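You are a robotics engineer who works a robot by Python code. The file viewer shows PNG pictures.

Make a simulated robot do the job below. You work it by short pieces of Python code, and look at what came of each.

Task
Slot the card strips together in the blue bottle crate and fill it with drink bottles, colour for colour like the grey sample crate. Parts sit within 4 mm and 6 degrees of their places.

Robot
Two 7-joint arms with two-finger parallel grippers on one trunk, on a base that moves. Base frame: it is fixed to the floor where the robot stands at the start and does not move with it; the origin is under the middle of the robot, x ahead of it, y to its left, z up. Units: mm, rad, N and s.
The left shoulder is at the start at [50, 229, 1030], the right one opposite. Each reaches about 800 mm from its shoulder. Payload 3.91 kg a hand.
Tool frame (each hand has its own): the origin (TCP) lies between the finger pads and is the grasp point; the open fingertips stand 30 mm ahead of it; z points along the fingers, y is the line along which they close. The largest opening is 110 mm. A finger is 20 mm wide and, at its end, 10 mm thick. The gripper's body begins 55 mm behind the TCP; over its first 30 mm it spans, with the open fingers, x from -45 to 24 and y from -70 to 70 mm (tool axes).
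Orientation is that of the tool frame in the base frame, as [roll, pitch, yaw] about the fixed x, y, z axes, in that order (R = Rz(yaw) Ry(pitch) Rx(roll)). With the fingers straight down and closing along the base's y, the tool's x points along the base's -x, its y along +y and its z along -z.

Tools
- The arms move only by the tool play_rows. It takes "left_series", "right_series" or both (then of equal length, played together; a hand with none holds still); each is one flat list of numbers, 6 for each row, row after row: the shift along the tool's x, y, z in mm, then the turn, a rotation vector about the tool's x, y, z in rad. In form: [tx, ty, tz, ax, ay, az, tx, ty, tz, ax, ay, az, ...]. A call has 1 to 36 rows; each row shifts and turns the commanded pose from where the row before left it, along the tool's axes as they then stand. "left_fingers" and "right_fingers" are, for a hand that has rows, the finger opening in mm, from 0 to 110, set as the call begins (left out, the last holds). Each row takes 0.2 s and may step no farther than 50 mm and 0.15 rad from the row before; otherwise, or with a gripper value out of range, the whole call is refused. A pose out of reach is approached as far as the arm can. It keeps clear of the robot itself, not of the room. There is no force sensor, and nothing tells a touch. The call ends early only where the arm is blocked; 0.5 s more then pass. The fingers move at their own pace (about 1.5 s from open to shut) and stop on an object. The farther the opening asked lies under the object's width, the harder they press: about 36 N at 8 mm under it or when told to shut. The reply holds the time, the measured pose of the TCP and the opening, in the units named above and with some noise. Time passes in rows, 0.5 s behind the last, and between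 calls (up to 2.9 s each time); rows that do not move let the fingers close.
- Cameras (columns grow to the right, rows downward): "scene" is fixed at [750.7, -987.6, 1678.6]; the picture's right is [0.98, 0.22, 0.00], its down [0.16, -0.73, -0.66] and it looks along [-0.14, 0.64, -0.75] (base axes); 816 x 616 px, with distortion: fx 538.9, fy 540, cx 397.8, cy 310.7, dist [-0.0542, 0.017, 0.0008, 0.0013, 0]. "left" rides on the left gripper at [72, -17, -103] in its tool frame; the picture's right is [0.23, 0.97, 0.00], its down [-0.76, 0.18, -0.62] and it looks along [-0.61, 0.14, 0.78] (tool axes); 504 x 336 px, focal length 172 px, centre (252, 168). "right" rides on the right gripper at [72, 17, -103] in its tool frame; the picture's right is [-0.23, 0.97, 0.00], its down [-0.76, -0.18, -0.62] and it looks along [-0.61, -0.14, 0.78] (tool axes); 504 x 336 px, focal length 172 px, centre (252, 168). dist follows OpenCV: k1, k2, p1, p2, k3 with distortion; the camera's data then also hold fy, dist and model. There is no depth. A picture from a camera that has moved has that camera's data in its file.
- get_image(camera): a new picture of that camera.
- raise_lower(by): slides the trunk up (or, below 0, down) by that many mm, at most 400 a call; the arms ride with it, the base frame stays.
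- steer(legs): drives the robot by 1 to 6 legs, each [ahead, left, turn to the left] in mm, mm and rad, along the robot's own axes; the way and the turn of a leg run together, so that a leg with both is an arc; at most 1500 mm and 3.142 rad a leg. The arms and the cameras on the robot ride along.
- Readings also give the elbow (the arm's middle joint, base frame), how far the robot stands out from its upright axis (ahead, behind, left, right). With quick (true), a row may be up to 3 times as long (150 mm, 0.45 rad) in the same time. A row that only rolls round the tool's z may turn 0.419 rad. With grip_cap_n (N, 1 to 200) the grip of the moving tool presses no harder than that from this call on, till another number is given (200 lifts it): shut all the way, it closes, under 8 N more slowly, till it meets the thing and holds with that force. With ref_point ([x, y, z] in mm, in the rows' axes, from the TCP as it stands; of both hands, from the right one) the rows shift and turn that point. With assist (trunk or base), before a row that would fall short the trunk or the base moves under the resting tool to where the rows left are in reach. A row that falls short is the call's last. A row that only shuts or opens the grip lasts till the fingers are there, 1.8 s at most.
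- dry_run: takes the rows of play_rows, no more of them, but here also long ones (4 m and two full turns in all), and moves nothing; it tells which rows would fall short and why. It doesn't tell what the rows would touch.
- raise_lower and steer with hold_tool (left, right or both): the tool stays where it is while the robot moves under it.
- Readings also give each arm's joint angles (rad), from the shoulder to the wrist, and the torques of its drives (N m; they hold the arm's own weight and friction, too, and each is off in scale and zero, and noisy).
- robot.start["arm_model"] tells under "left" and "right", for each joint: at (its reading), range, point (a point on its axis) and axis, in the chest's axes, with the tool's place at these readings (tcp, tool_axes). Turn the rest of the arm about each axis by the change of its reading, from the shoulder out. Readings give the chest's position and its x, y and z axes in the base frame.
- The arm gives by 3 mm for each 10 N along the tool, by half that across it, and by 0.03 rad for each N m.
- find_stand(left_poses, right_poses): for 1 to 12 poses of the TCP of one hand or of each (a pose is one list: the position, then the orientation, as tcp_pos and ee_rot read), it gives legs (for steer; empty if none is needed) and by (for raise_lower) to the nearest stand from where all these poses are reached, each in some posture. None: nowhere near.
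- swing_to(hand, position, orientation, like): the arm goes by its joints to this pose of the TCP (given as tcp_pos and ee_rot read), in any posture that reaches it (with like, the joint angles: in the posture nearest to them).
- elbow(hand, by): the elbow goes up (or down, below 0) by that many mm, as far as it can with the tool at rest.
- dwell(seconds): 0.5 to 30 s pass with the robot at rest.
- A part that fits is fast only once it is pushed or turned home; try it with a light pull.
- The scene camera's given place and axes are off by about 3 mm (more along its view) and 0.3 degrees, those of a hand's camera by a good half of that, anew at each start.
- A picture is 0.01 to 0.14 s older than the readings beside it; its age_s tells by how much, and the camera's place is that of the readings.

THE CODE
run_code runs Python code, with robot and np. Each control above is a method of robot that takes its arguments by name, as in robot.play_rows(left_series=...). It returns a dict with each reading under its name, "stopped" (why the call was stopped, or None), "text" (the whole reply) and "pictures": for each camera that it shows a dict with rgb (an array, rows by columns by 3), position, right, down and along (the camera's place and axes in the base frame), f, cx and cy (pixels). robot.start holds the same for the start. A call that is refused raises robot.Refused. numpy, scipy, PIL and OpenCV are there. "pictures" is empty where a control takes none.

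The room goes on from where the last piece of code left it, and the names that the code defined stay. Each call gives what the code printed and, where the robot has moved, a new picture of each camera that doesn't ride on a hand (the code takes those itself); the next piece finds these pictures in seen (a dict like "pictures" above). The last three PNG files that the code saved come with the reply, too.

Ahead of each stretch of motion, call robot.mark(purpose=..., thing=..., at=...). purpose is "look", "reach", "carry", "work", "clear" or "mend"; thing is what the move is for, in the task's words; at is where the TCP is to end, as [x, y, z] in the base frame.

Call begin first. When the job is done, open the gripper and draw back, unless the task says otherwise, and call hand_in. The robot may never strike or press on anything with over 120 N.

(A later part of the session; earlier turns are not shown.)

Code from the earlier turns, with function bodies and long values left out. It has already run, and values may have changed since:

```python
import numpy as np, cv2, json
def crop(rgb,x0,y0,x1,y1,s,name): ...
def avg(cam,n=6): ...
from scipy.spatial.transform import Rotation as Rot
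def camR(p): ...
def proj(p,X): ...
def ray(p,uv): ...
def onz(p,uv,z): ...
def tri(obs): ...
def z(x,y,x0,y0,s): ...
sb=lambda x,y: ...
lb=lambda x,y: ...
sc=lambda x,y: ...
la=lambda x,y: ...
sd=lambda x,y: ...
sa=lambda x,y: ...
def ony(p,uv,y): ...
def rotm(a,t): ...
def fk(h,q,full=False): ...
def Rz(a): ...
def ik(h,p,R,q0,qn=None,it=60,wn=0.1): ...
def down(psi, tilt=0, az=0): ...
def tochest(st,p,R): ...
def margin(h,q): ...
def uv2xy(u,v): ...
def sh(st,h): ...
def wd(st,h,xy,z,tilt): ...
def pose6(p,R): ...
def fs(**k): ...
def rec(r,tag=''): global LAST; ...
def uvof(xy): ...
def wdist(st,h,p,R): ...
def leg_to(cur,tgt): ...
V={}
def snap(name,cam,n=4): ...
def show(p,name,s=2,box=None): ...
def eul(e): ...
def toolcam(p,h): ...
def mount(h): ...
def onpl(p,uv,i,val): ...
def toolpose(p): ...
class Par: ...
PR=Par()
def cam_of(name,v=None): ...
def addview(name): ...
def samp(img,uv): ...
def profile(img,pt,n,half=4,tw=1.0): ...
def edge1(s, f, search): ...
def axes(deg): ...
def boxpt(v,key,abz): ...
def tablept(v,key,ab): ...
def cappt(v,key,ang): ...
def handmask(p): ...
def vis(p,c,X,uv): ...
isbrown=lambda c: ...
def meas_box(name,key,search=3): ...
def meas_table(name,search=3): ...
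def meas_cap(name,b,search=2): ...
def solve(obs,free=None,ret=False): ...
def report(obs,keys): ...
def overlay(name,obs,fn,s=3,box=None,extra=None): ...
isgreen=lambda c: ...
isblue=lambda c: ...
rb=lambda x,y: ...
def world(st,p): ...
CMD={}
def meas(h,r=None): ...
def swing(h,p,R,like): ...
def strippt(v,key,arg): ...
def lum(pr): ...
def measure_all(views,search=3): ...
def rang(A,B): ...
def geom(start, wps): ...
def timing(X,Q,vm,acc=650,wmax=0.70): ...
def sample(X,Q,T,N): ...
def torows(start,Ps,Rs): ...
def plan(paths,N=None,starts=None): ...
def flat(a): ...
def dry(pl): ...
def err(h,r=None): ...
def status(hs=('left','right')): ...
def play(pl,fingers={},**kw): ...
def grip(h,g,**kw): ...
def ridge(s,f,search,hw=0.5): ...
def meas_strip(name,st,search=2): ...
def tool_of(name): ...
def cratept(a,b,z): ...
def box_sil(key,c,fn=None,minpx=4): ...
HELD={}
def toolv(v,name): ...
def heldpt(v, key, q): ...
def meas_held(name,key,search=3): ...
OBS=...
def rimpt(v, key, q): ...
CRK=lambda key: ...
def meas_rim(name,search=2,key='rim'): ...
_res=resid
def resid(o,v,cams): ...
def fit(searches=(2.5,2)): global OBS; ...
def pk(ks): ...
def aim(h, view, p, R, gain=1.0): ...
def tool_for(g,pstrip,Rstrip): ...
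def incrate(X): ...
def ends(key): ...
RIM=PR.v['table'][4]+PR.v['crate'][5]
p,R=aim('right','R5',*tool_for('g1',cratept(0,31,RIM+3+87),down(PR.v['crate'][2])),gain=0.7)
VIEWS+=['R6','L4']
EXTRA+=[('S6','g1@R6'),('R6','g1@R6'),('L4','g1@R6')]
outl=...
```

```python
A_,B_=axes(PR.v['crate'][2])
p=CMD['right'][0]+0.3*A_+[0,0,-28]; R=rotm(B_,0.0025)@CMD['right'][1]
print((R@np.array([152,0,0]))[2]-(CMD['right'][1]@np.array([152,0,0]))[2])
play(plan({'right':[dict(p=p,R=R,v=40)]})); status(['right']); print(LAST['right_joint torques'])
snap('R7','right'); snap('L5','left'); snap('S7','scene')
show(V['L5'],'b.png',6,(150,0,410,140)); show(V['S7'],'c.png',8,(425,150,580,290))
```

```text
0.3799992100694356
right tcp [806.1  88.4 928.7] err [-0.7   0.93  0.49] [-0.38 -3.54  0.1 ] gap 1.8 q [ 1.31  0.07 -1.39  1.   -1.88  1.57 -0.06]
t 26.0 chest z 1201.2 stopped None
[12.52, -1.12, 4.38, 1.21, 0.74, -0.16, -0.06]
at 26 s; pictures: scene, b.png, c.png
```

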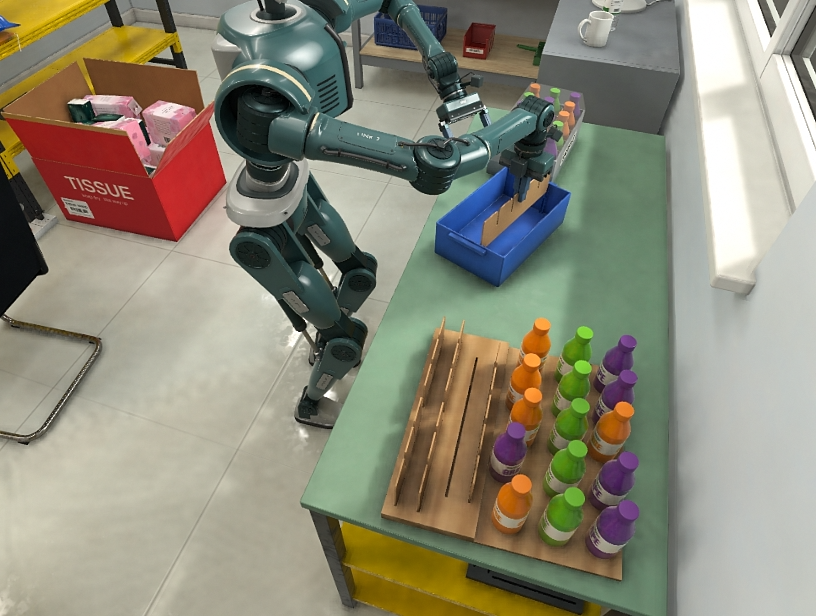

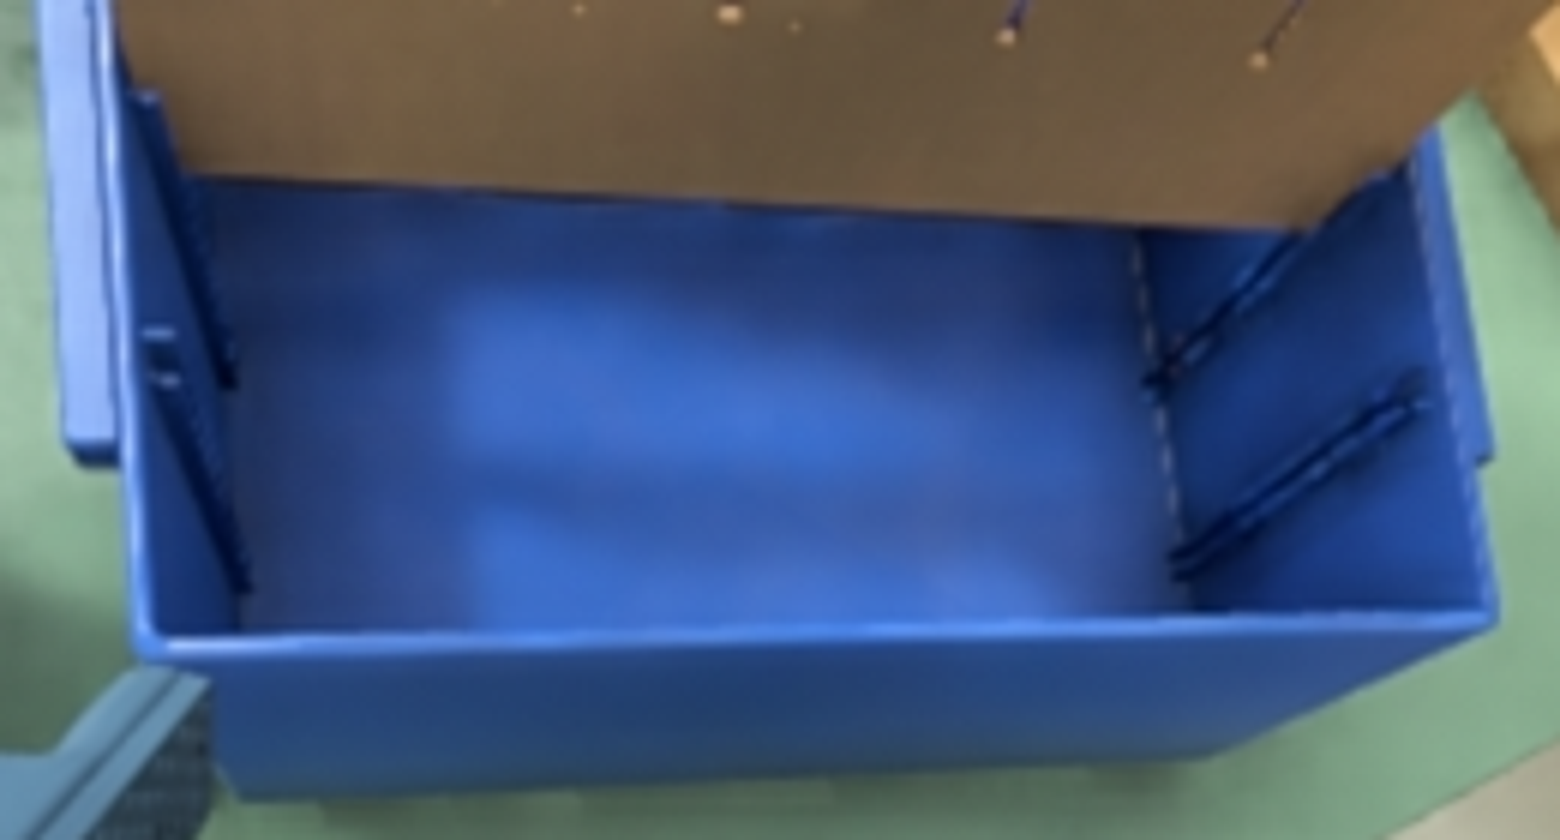

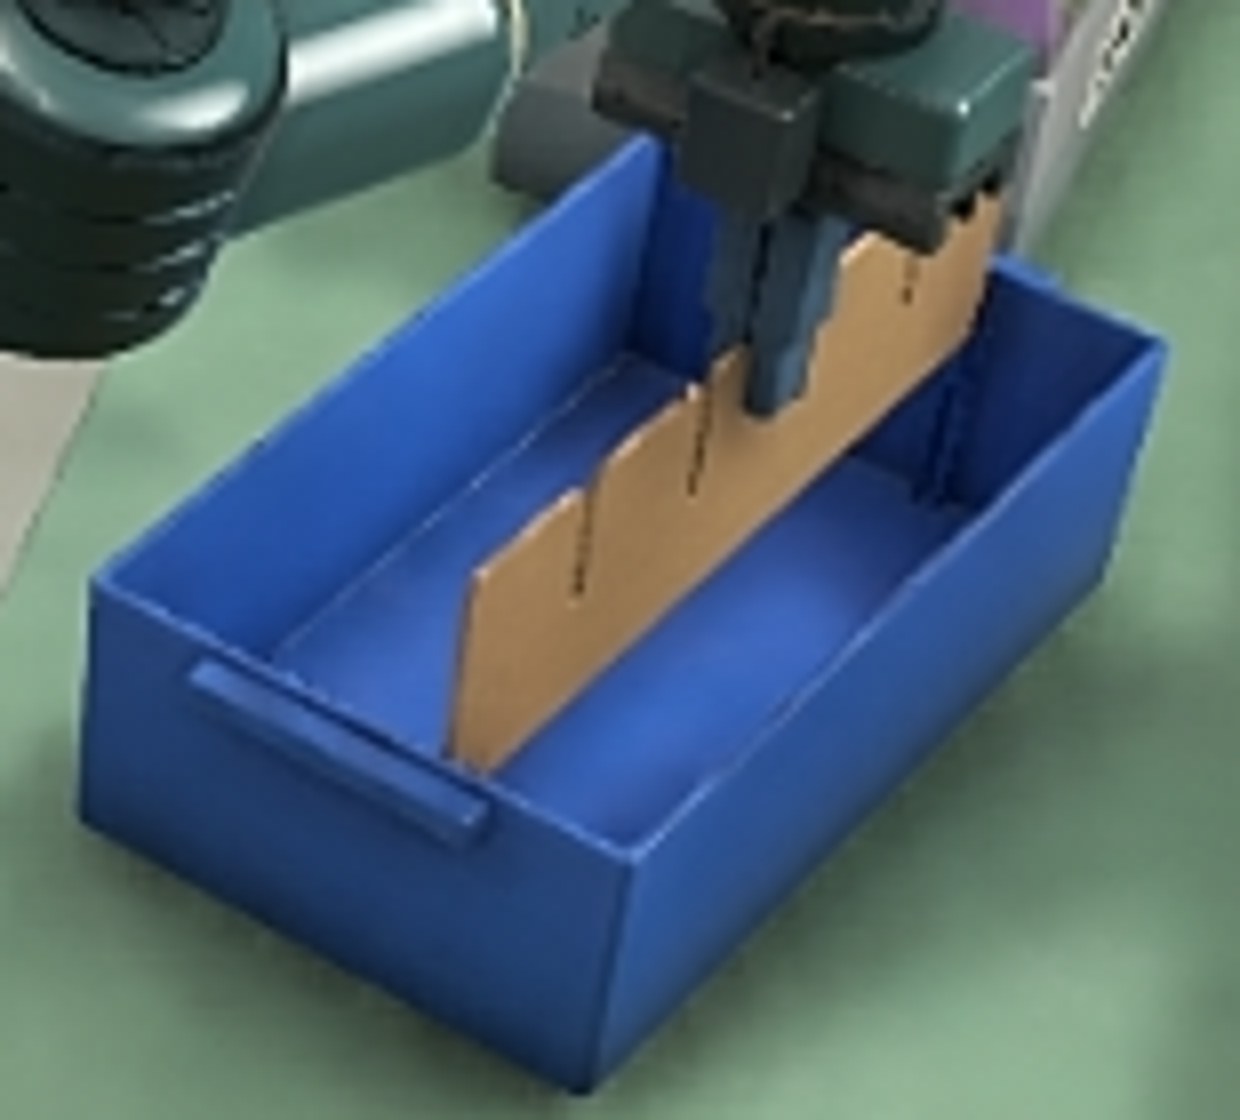

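```python
p=CMD['right'][0].copy(); p+=[0.8,-0.3,0]; p[2]=855.0
play(plan({'right':[dict(p=p+[0,0,10],v=90),dict(p=p,v=30)]})); status(['right']); print(LAST['right_joint torques'])
snap('R8','right'); snap('L6','left'); snap('S8','scene')
show(V['L6'],'b.png',6,(150,0,410,140)); show(V['R8'],'c.png',3,(0,0,504,260))
print(toolpose(V['R8']))
```

```text
right tcp [807.7  87.5 859.4] err [0.1  0.33 4.4 ] [3.4  1.46 2.11] gap 1.8 q [ 1.22  0.02 -1.44  0.85 -1.92  1.43 -0.13]
t 27.4 chest z 1201.2 stopped None
[10.63, 0.71, 2.19, 0.49, -0.32, -0.34, -0.05]
(array([808.81,  87.53, 859.66]), array([[ 0.47,  0.88,  0.  ],
       [ 0.88, -0.47,  0.  ],
       [ 0.  , -0.  , -1.  ]]))
at 27 s; pictures: scene, b.png, c.png
```

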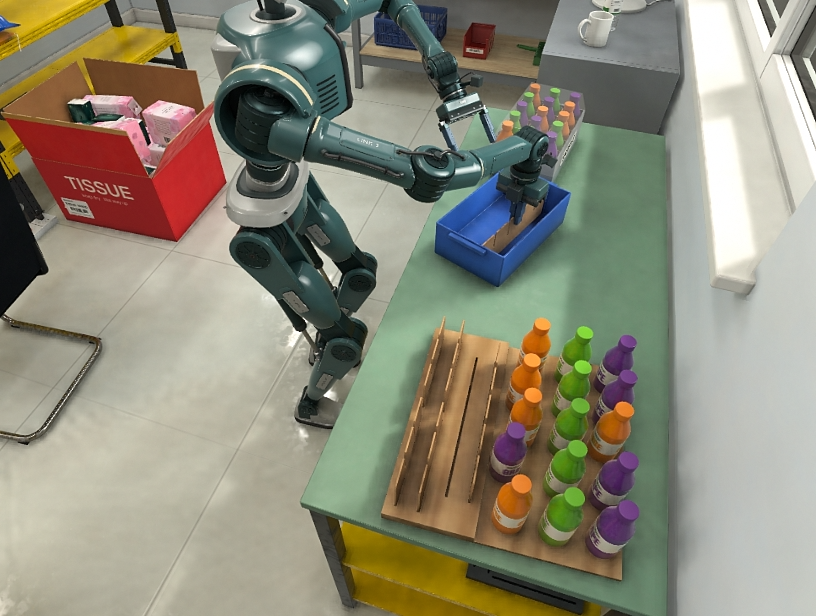

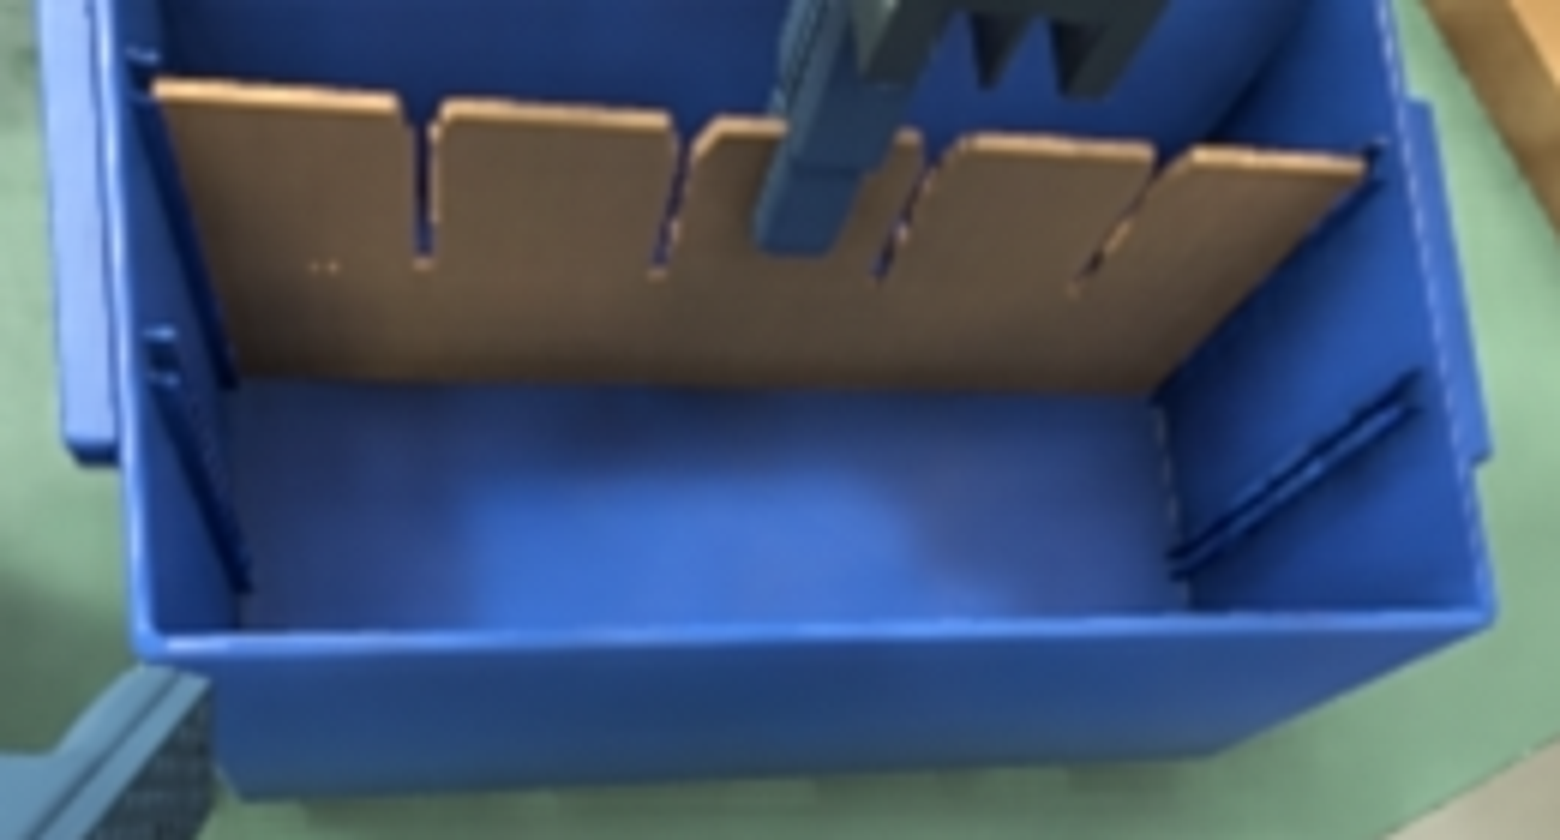

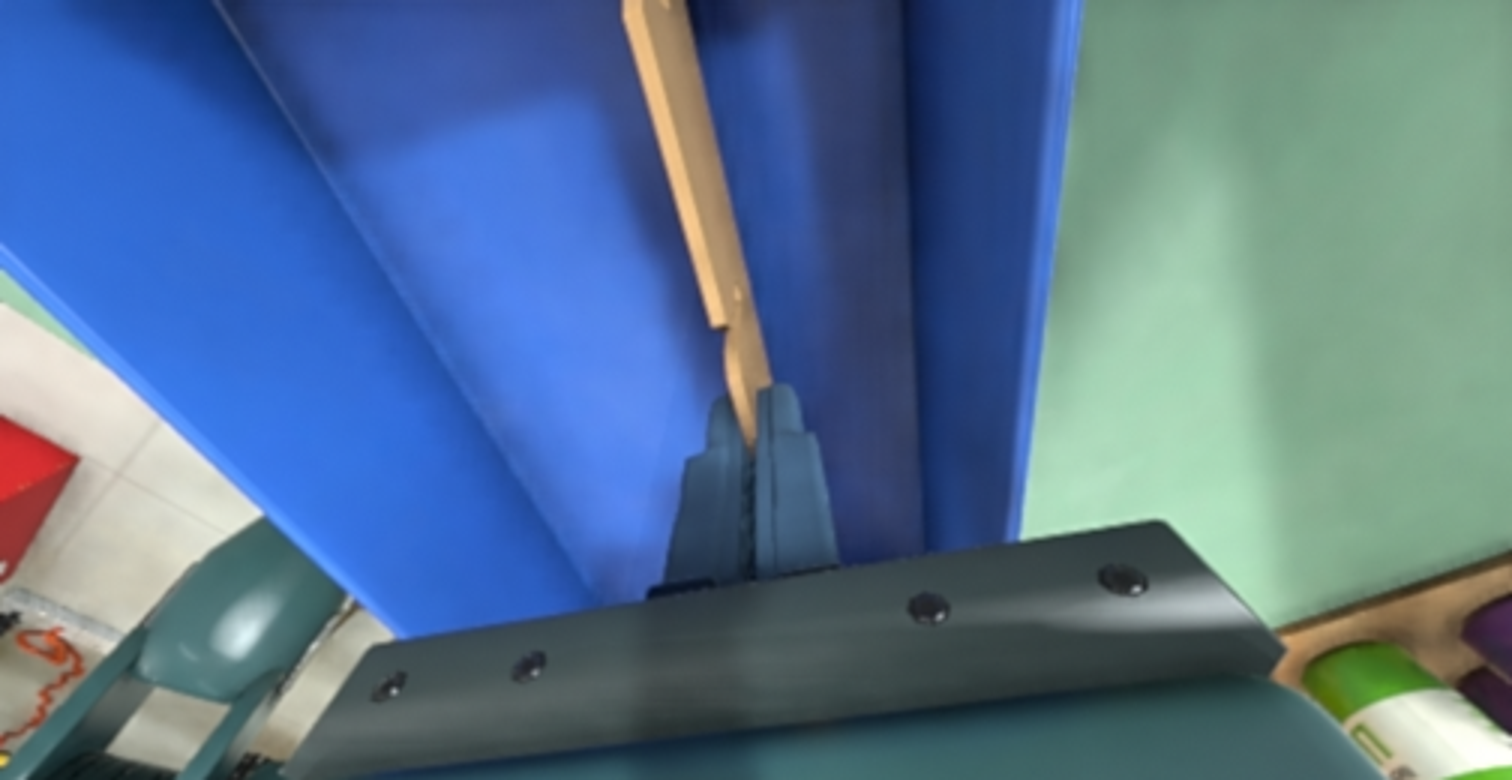

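```python
for n in ('R8','L6'): V[n]['gone']=['l1']; addview(n)
VIEWS+=['R8','L6']; EXTRA+=[('R8','g1@R8'),('L6','g1@R8')]
fit((2.5,)); pk(['crate','wall','long','g1','table']); print(ends('g1@R8'))
def onb(c,uv,b):
    o,d=ray(c,uv); O=incrate(o)[0]; D=incrate(o+d)[0]-O; return O+D*(b-O[1])/D[1]
def ona(c,uv,a):
    o,d=ray(c,uv); O=incrate(o)[0]; D=incrate(o+d)[0]-O; return O+D*(a-O[0])/D[0]
c=cam_of('L3'); print(onb(c,z(400,190,150,0,6),91.9),onb(c,z(800,213,150,0,6),91.9),ona(c,z(1168,462,150,0,6),-154.1))
c=cam_of('R8'); print(onb(c,(220/3,5/3),-91.9),onb(c,(440/3,360/3),-91.9))
c=cam_of('S0'); print(onb(c,z(470,410,425,160,8),-91.9))
c=cam_of('L6'); print('slot bottoms',[onb(c,z(*u,150,0,6),29.5) for u in [(424,268),(657,278),(876,286),(1073,294)]])
```

```text
crate [780.95 101.98  62.17 315.35 191.25  98.57] [0.27 0.23 0.04 0.46 0.34 0.43]
wall [3.55] [0.14]
long [304.74  86.84] [1.19 0.38]
g1 [-0.7   0.2   3.52  1.96 -0.2  -0.57] [0.47 0.23 0.56 1.35 1.59 1.27]
table [ 503.   -670.81   84.37 1451.91  763.37] [0.6  0.71 0.04 1.63 0.63]
[[-152.64   31.68  768.8 ]
 [ 152.1    31.07  769.49]
 [  -0.47   31.57  855.99]]
[ 95.57  91.9  769.33] [-33.19  91.9  768.49] [-154.1     6.35  769.62]
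[124.11 -91.9  768.85] [ 20.56 -91.9  771.54]
[ 56.92 -91.9  765.78]
slot bottoms [array([ 92.15,  29.5 , 812.37]), array([ 29.74,  29.5 , 812.03]), array([-33.42,  29.5 , 812.18]), array([-94.58,  29.5 , 812.03])]
at 27 s; pictures: none, as the robot has not moved
```

```python
robot.mark(purpose='clear',thing='long card strip',at=[808,88,935])
grip('right',24)
pk(['st_l2','strip','cap','b_O3'])
c=PR.v['st_l2']; p0=CMD['right'][0]
tg=np.array([c[0],c[1],869.0])
pl=plan({'right':[dict(p=p0+[0,0,95],R=CMD['right'][1],r=55),dict(p=tg+[-3,0,80],R=down(c[2]),r=50),dict(p=tg+[0,0,18]),dict(p=tg,v=60)]})
print(len(pl['right'][0]),dry(pl)); print(pl['right'][0])
robot.mark(purpose='reach',thing='long card strip',at=[float(x) for x in tg])
play(pl); status(['right'])
snap('R9','right'); snap('L7','left'); snap('S9','scene')
show(V['R9'],'a.png',3,(0,0,504,260)); show(V['S9'],'b.png',6,(430,300,580,480)); show(V['L7'],'c.png',5,(150,0,410,140))
```

```text
st_l2 [ 799.1  -465.06   87.08] [0.31 0.4  0.1 ]
strip [854.21  62.02   6.15] [0.63 0.2  0.11]
cap [919.03  14.83] [0.65 0.2 ]
b_O3 [ 866.92 -468.52] [0.4  0.43]
18 every row is in reach
[[ 807.6    87.17  868.27]
 [ 807.59   86.69  904.8 ]
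 [ 807.14   65.15  942.55]
 [ 806.22   21.1   949.88]
 [ 805.28  -24.14  949.8 ]
 [ 804.34  -69.38  949.72]
 [ 803.4  -114.63  949.63]
 [ 802.45 -159.87  949.55]
 [ 801.51 -205.11  949.47]
 [ 800.57 -250.36  949.39]
 [ 799.63 -295.6   949.31]
 [ 798.68 -340.84  949.22]
 [ 797.74 -386.08  949.14]
 [ 796.88 -431.22  947.49]
 [ 797.6  -462.54  918.95]
 [ 798.93 -465.06  890.42]
 [ 799.1  -465.06  878.33]
 [ 799.1  -465.06  869.  ]]
right tcp [ 800.2 -465.8  870. ] err [ 1.1  -0.74  1.  ] [-0.13 -2.59  3.18] gap 23.8 q [ 1.09  1.09 -1.27  0.96 -1.67  1.33 -1.55]
t 32.2 chest z 1200.6 stopped None
at 32 s; pictures: scene, a.png, b.png, c.png
```

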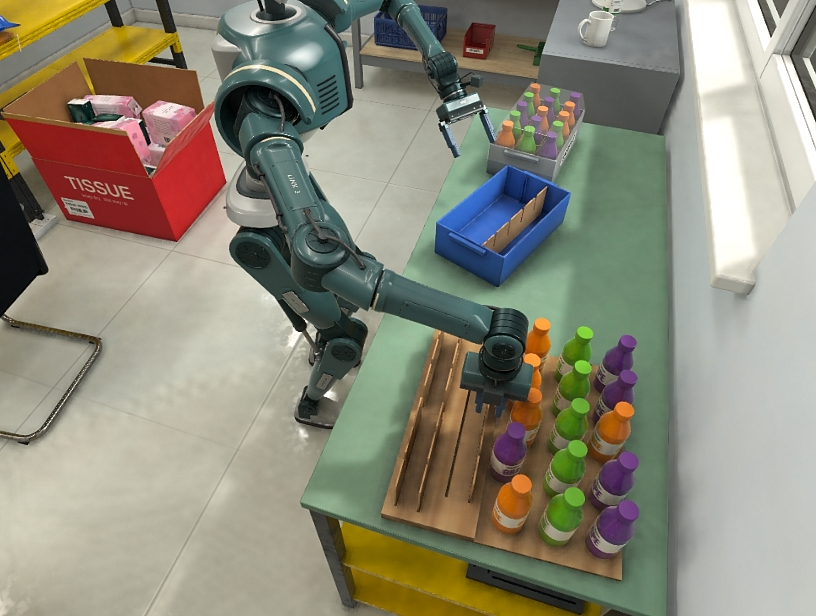

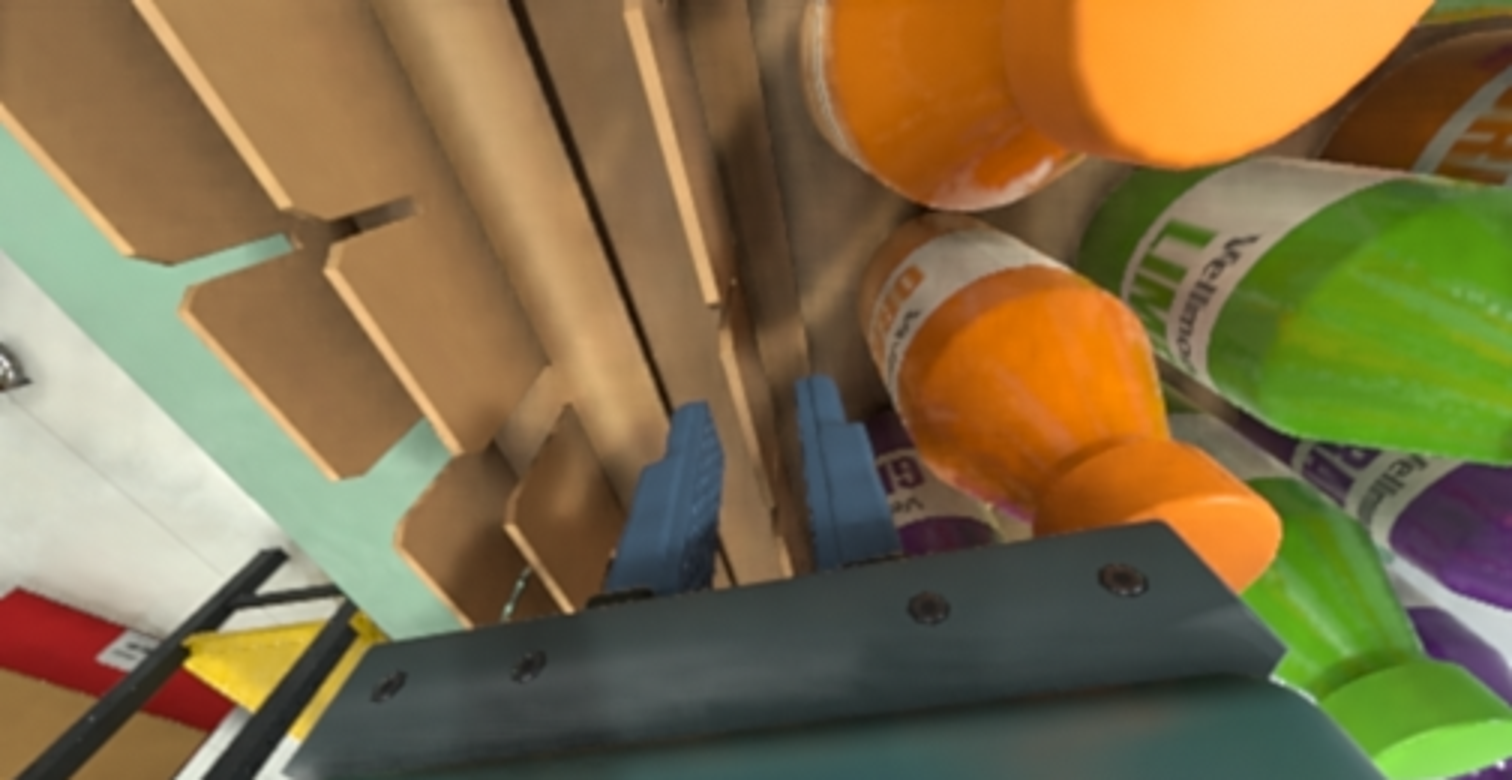

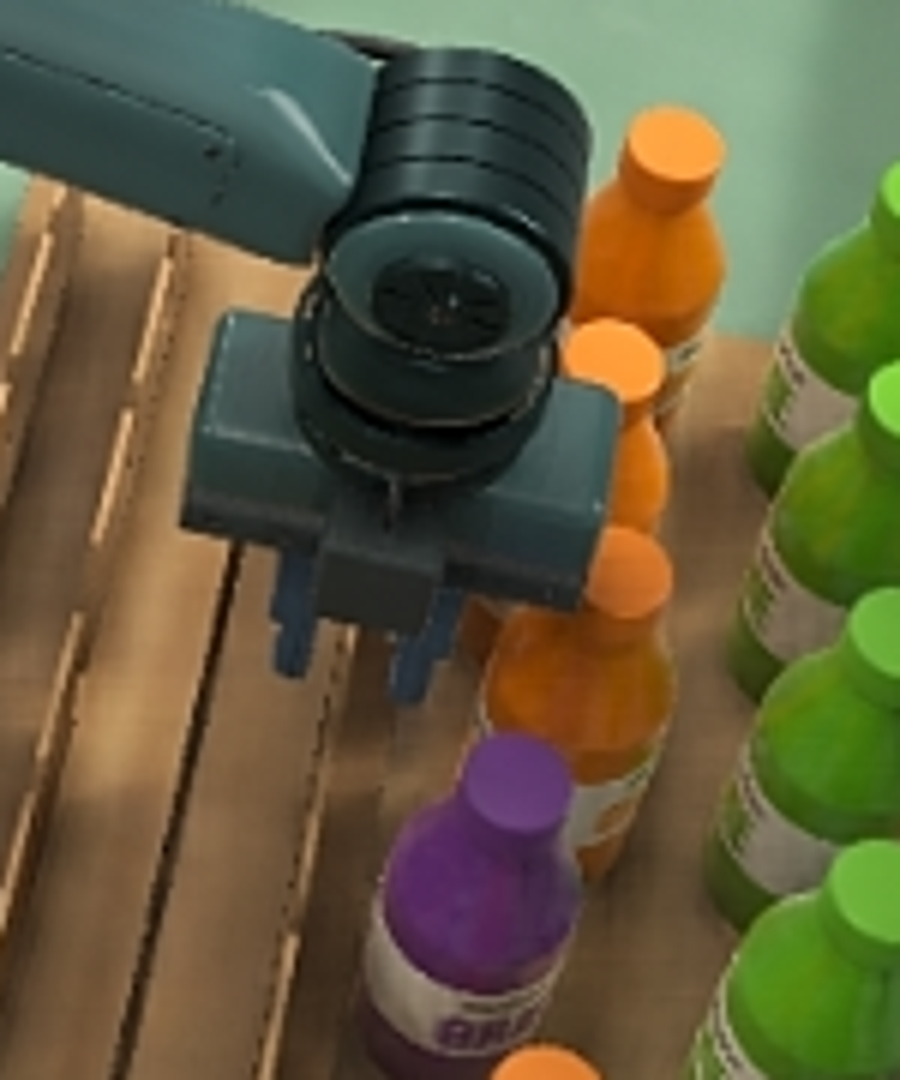

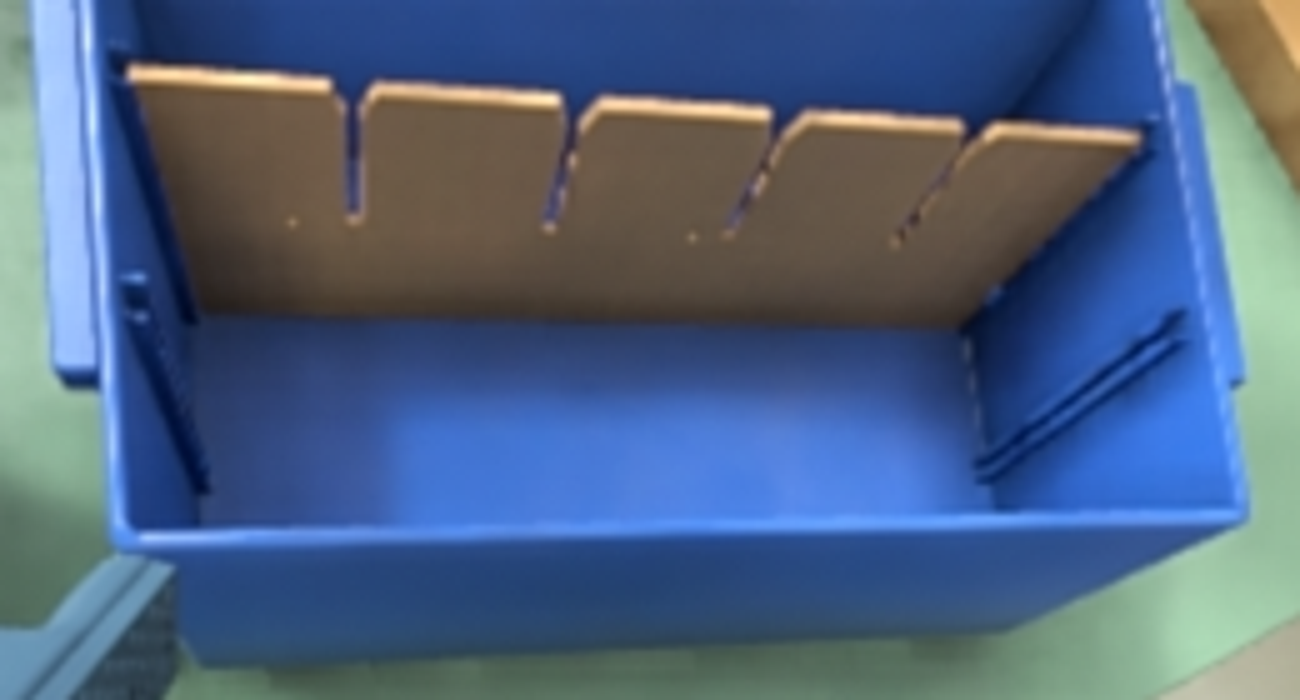

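```python
def fit_local(views,extra=(),free=(),searches=(2.5,2),more=None):
    for n in views:
        if 'e_'+n not in PR.v: addview(n)
    fr=['e_'+n for n in views]+list(free)
    for s_ in searches:
        o=measure_all(views,s_)+sum([meas_held(*e,s_) for e in extra],[])+sum([meas_rim(n,s_) for n in views if 'crate' not in V[n].get('gone',())],[])
        if more: o+=more(s_)
        if o: solve(o,fr)
    return o
V['R9']['gone']=['l1','crate']
o=fit_local(['R9']); 
t,R=tool_of('R9'); c=PR.v['st_l2']; ih=R.T@(np.r_[c[:2],PR.v['strip'][0]]-t); print('in tool',ih,R.T@np.array([0,0,-1000]))
HELD['g2']='long'; PR.add('g2',[ih[0],0.1,ih[2],0,(R.T@np.array([0,0,-1000]))[0],0],[0.5,0.3,0.6,4,3,3])
grip('right',0); status(['right']); snap('R10','right')
p0=CMD['right'][0]
p,R=tool_for('g2',cratept(0,-31,RIM+8+87),down(PR.v['crate'][2])); p=p-[0.8,1.0,0]
pl=plan({'right':[dict(p=p0+[0,0,30],v=100),dict(p=p0+[-4,0,145],R=CMD['right'][1],r=65),dict(p=p+[0,-20,36],R=R,r=40),dict(p=p,v=120)]})
print(len(pl['right'][0]),dry(pl),p)
robot.mark(purpose='carry',thing='long card strip',at=[754,116,871])
play(pl); status(['right'])
snap('R11','right'); snap('L8','left'); snap('S11','scene')
for n in ('R11','L8'): V[n]['gone']=['l1','l2']
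o=fit_local(['R11','L8'],[('S11','g2@R11'),('R11','g2@R11'),('L8','g2@R11')],['g2']); pk(['g2']); print(ends('g2@R11')); report(o,[])
overlay('L8',o,'b.png',5,(140,0,430,140)); overlay('S11',o,'c.png',8,(425,130,580,290))
```

```text
in tool [ 0.75 -1.73 15.87] [   0.46   -3.02 1000.  ]
right tcp [ 800.1 -465.7  870.1] err [ 1.   -0.64  1.1 ] [-1.67  6.69  1.18] gap 1.3 q [ 1.09  1.08 -1.27  0.95 -1.68  1.34 -1.55]
t 33.2 chest z 1200.6 stopped None
18 every row is in reach [752.3  114.84 973.21]
right tcp [753.  113.4 973.4] err [ 0.7  -1.44  0.19] [-1.69 -2.04  0.97] gap 1.3 q [ 1.38  0.09 -1.39  1.24 -1.81  1.66  0.15]
t 37.3 chest z 1197.3 stopped None
g2 [ 0.29 -0.02 15.84  2.09 -2.41 -0.02] [0.34 0.11 0.31 1.78 2.02 1.21]
[[-154.5   -29.12  871.64]
 [ 150.23  -29.4   870.97]
 [  -1.94  -29.31  958.15]]
L8 crate:0.02/0.11 crate:0.11/0.15 table:-0.12/0.26 g2@R11:0.06/0.16 g2@R11:-0.15/0.38 rim:0.04/0.18 rim:-0.09/0.24
R11 crate:0.01/0.09 crate:0.15/0.18 table:0.02/0.20 g2@R11:0.02/0.05 g2@R11:0.01/0.05 rim:0.05/0.30 rim:0.04/0.12
S11 g2@R11:0.02/0.09 g2@R11:0.02/0.07 g2@R11:0.00/0.39 g2@R11:0.04/0.08
at 37 s; pictures: scene, b.png, c.png
```

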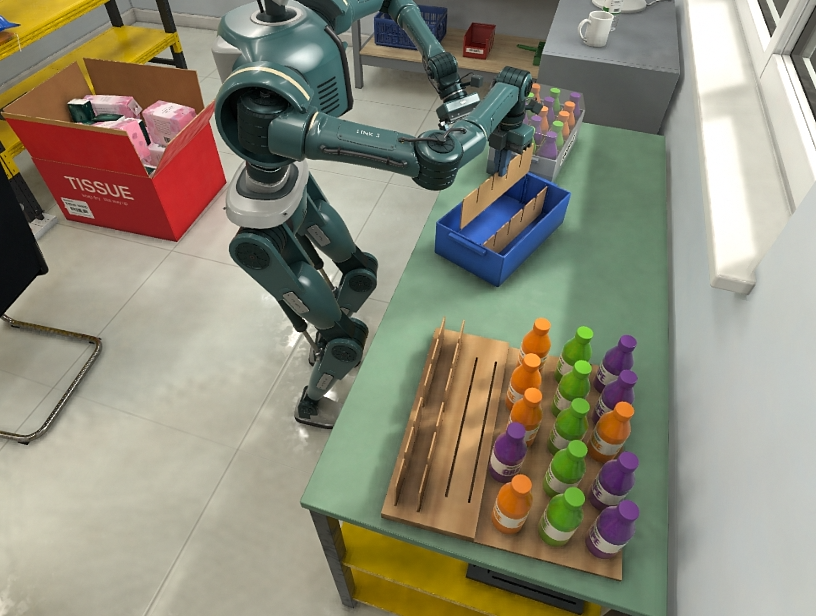

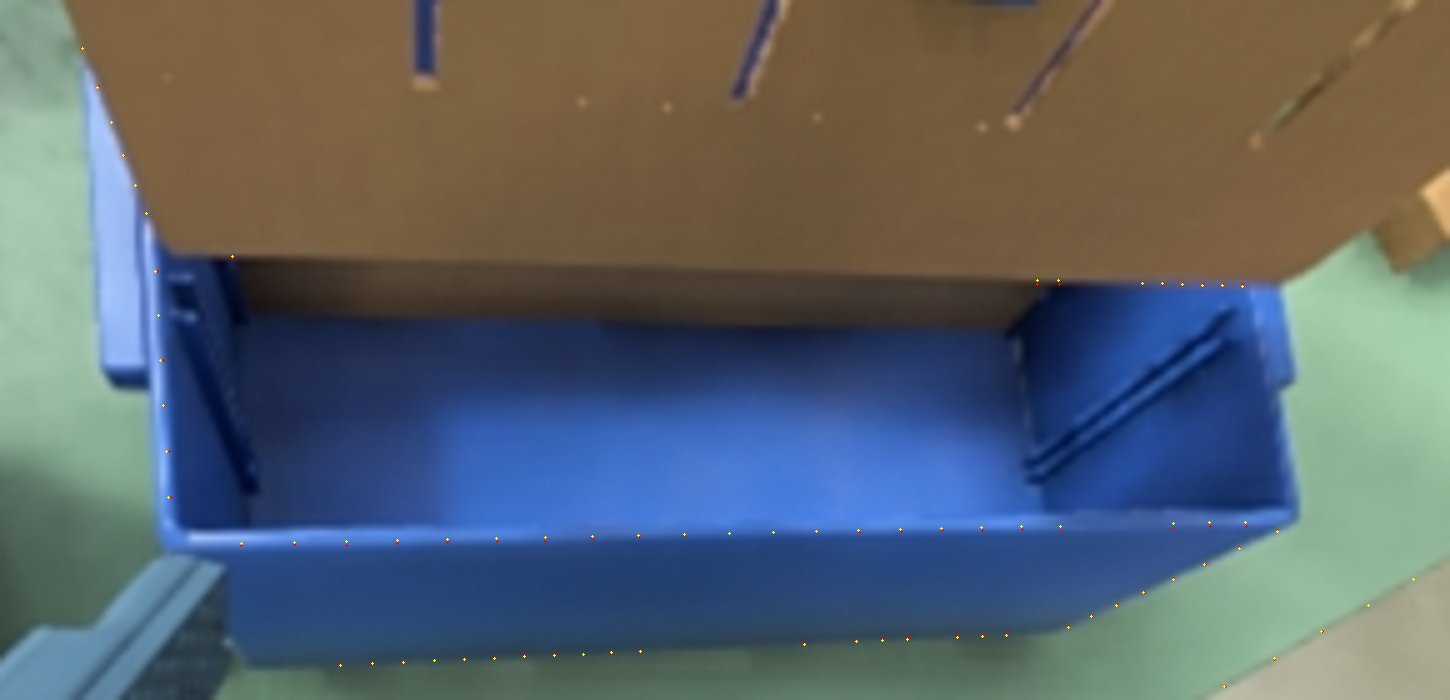

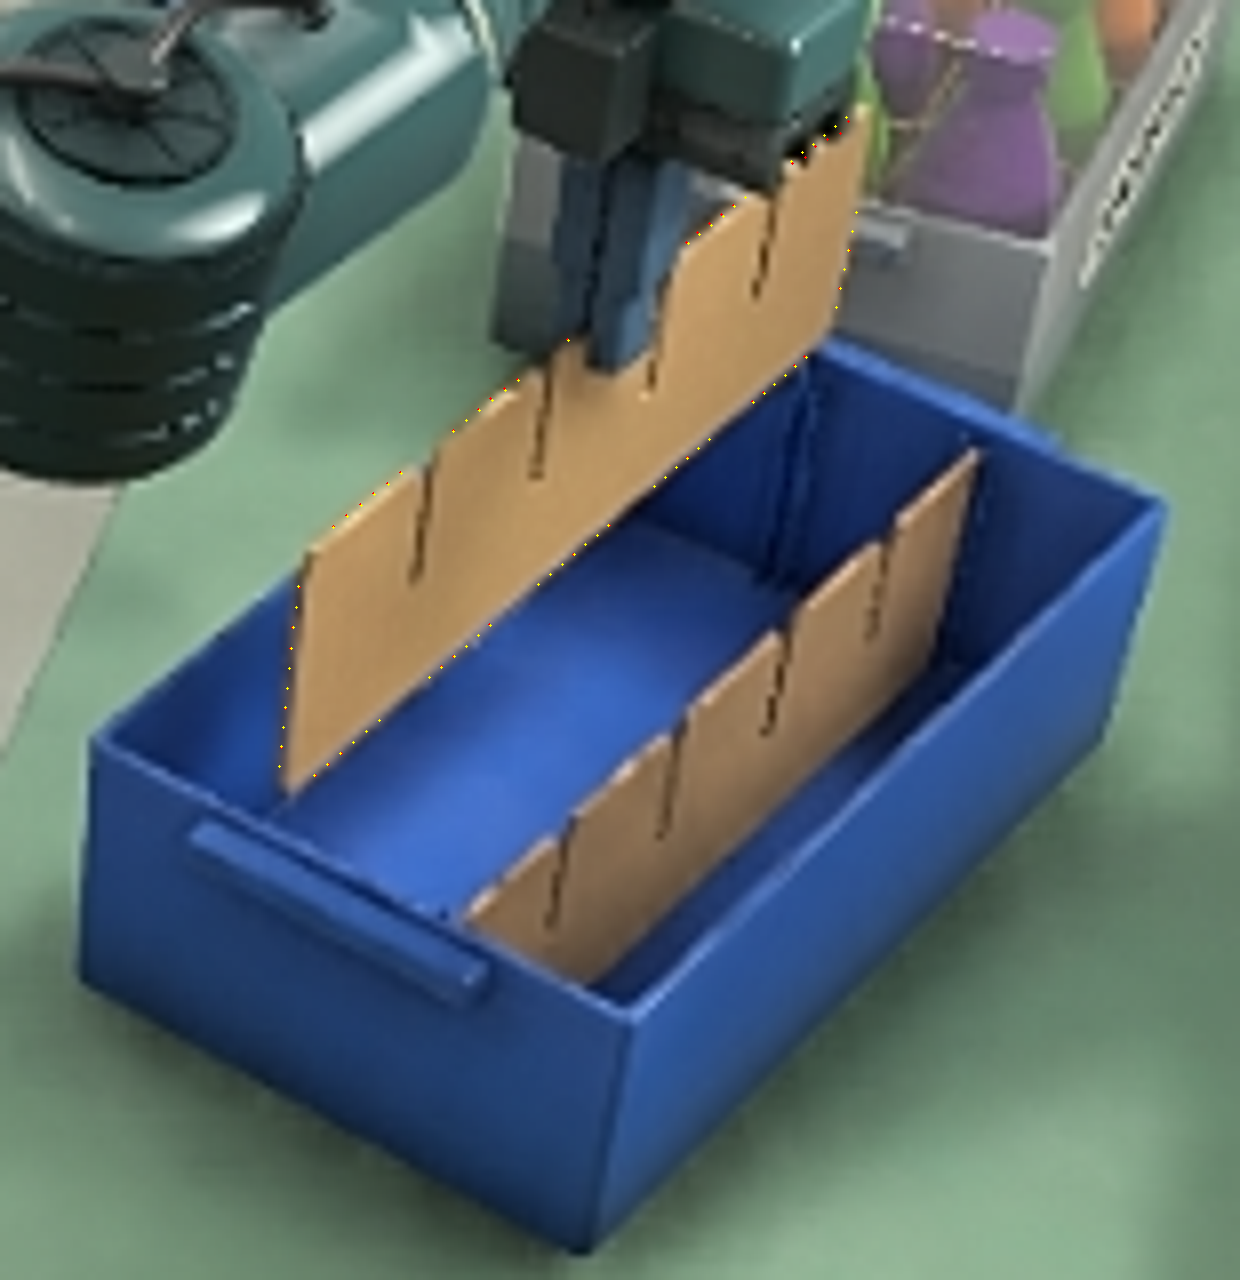

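```python
p,R=aim('right','R11',*tool_for('g2',cratept(-0.2,-30.9,RIM+2.5+87),down(PR.v['crate'][2])))
play(plan({'right':[dict(p=p,R=R,v=25),dict(p=p+[0,0,-25],v=40)]})); status(['right'])
snap('R12','right'); snap('L9','left'); snap('S12','scene')
for n in ('R12','L9'): V[n]['gone']=['l1','l2']
o=fit_local(['R12','L9'],[('R12','g2@R12'),('L9','g2@R12')]); print(ends('g2@R12')); report(o,[])
overlay('L9',o,'b.png',5,(140,0,430,140))
```

```text
right tcp [750.2 113.1 945. ] err [-1.5  -3.99  3.1 ] [-2.04 -0.16 -1.11] gap 1.3 q [ 1.33  0.09 -1.42  1.23 -1.84  1.61  0.15]
t 38.7 chest z 1196.3 stopped None
[[-155.48  -30.99  843.26]
 [ 149.26  -30.51  842.86]
 [  -3.    -30.71  929.9 ]]
L9 crate:-0.35/0.04 crate:0.23/0.25 table:-0.19/0.14 g2@R12:0.53/0.37 g2@R12:-0.15/0.65 g2@R12:-0.18/0.53 rim:-0.11/0.10 rim:-0.05/0.40
R12 crate:-0.12/0.22 crate:0.30/0.40 table:0.33/0.16 g2@R12:-1.21/0.45 g2@R12:0.48/0.14 rim:0.27/0.70 rim:0.25/0.50
at 39 s; pictures: scene, b.png
```

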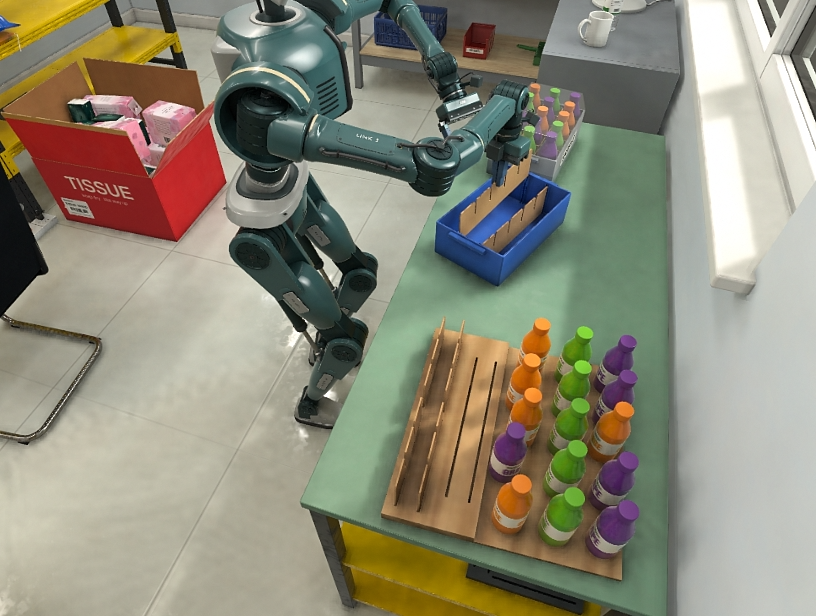

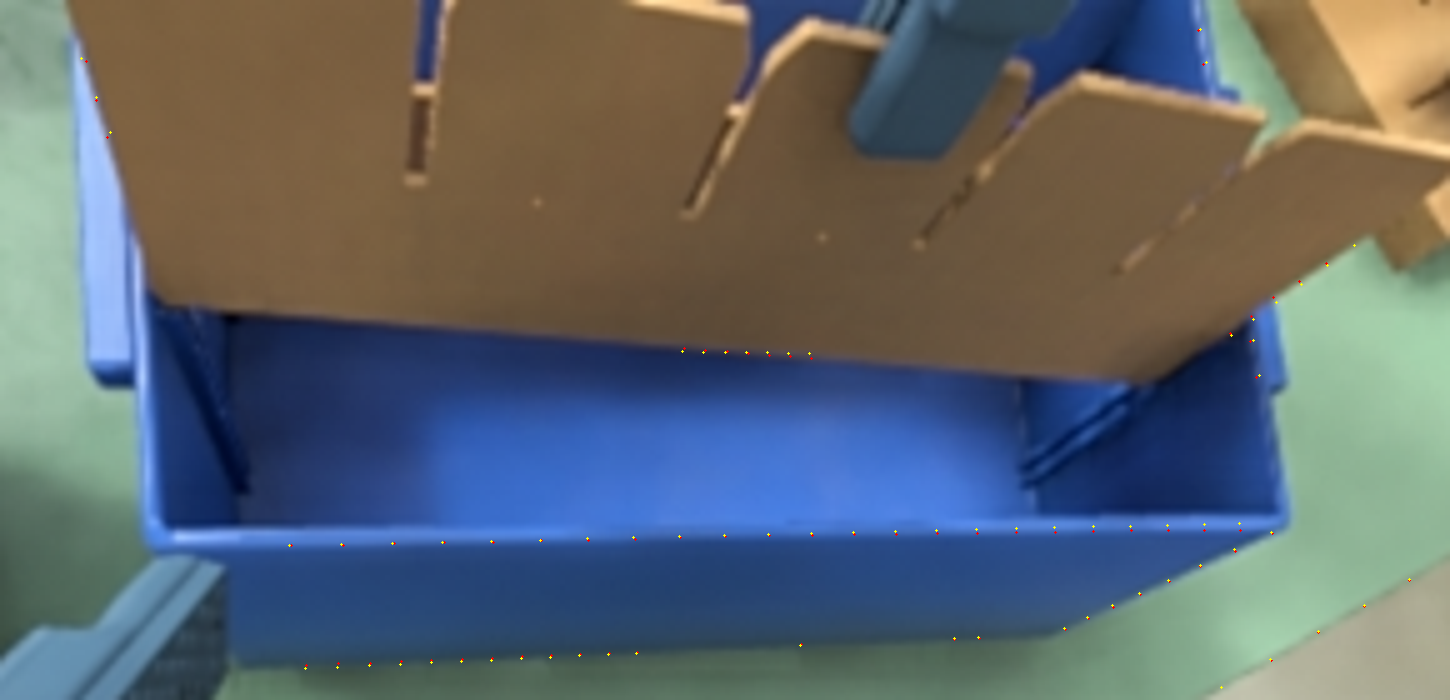

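```python
CR0=PR.v['crate'].copy()
def freecrate(sig=(5,5,1.5)):
    c=PR.v['crate']; PR.add('crate',c,[sig[0],sig[1],sig[2],1e-3,1e-3,1e-3])
freecrate()
HELD['g2b']='long'; PR.add('g2b',PR.v['g2']+[0,0,0,0,70,0],[3,0.3,3,4,60,3])
for n in ('R12','L9'): PR.v['e_'+n][:]=0
def more(s): return meas_box('S12','crate',s)+meas_rim('S12',s)
o=fit_local(['R12','L9'],[('R12','g2b@R12'),('L9','g2b@R12'),('S12','g2b@R12')],['crate','g2b'],(5,4,2.5,2),more); pk(['crate','g2b','e_L9','e_R12']); print(ends('g2b@R12')); report(o,[])
print(CR0, LAST['right_joint torques'])
outl=[heldpt(PR.v,'g2b@R12',np.array([[-1,-1,.6],[-1,-1,0],[1,-1,0],[1,-1,.6]]))]
overlay('L9',o,'a.png',5,(140,0,430,140),outl); show(V['L9'],'b.png',20,(155,40,205,90)); show(V['S12'],'c.png',10,(440,140,560,260))
```

```text
crate [781.19 104.54  61.76 315.35 191.25  98.57] [0.14 0.25 0.05 0.   0.   0.  ]
g2b [-0.13 -0.04 16.16  4.85 88.79  1.34] [0.49 0.1  0.23 1.65 2.7  1.13]
e_L9 [-0.6   0.03 -0.24 -0.05  0.13 -0.13] [0.19 0.26 0.19 0.55 0.57 0.53]
e_R12 [ 0.74 -0.35  0.04 -0.17 -0.18  0.18] [0.22 0.35 0.12 0.58 0.55 0.55]
[[-150.78  -30.33  829.23]
 [ 152.72  -31.28  856.55]
 [  -6.81  -30.49  929.38]]
L9 crate:0.09/0.09 crate:0.14/0.08 table:-0.18/0.14 g2b@R12:-0.04/0.38 g2b@R12:0.06/0.16 g2b@R12:0.02/0.16 g2b@R12:0.09/0.31 rim:0.28/0.64 rim:0.10/0.15 rim:0.01/0.17
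R12 crate:-0.02/0.08 crate:0.10/0.17 table:-0.08/0.17 g2b@R12:-0.00/0.05 g2b@R12:0.07/0.09 rim:0.10/0.39 rim:0.10/0.20
S12 g2b@R12:0.28/0.16 g2b@R12:-0.08/0.13 g2b@R12:-0.05/0.30 g2b@R12:0.06/0.09 crate:0.02/0.06 crate:-0.19/0.05 crate:0.10/0.04 crate:0.03/0.13 crate:0.17/0.08 rim:-0.60/0.06 rim:-0.01/0.14 rim:0.85/0.21 rim:-0.17/0.11
[780.95 101.98  62.17 315.35 191.25  98.57] [11.64, -2.38, 4.43, 0.64, -0.69, -1.99, -0.1]
at 39 s; pictures: a.png, b.png, c.png
```

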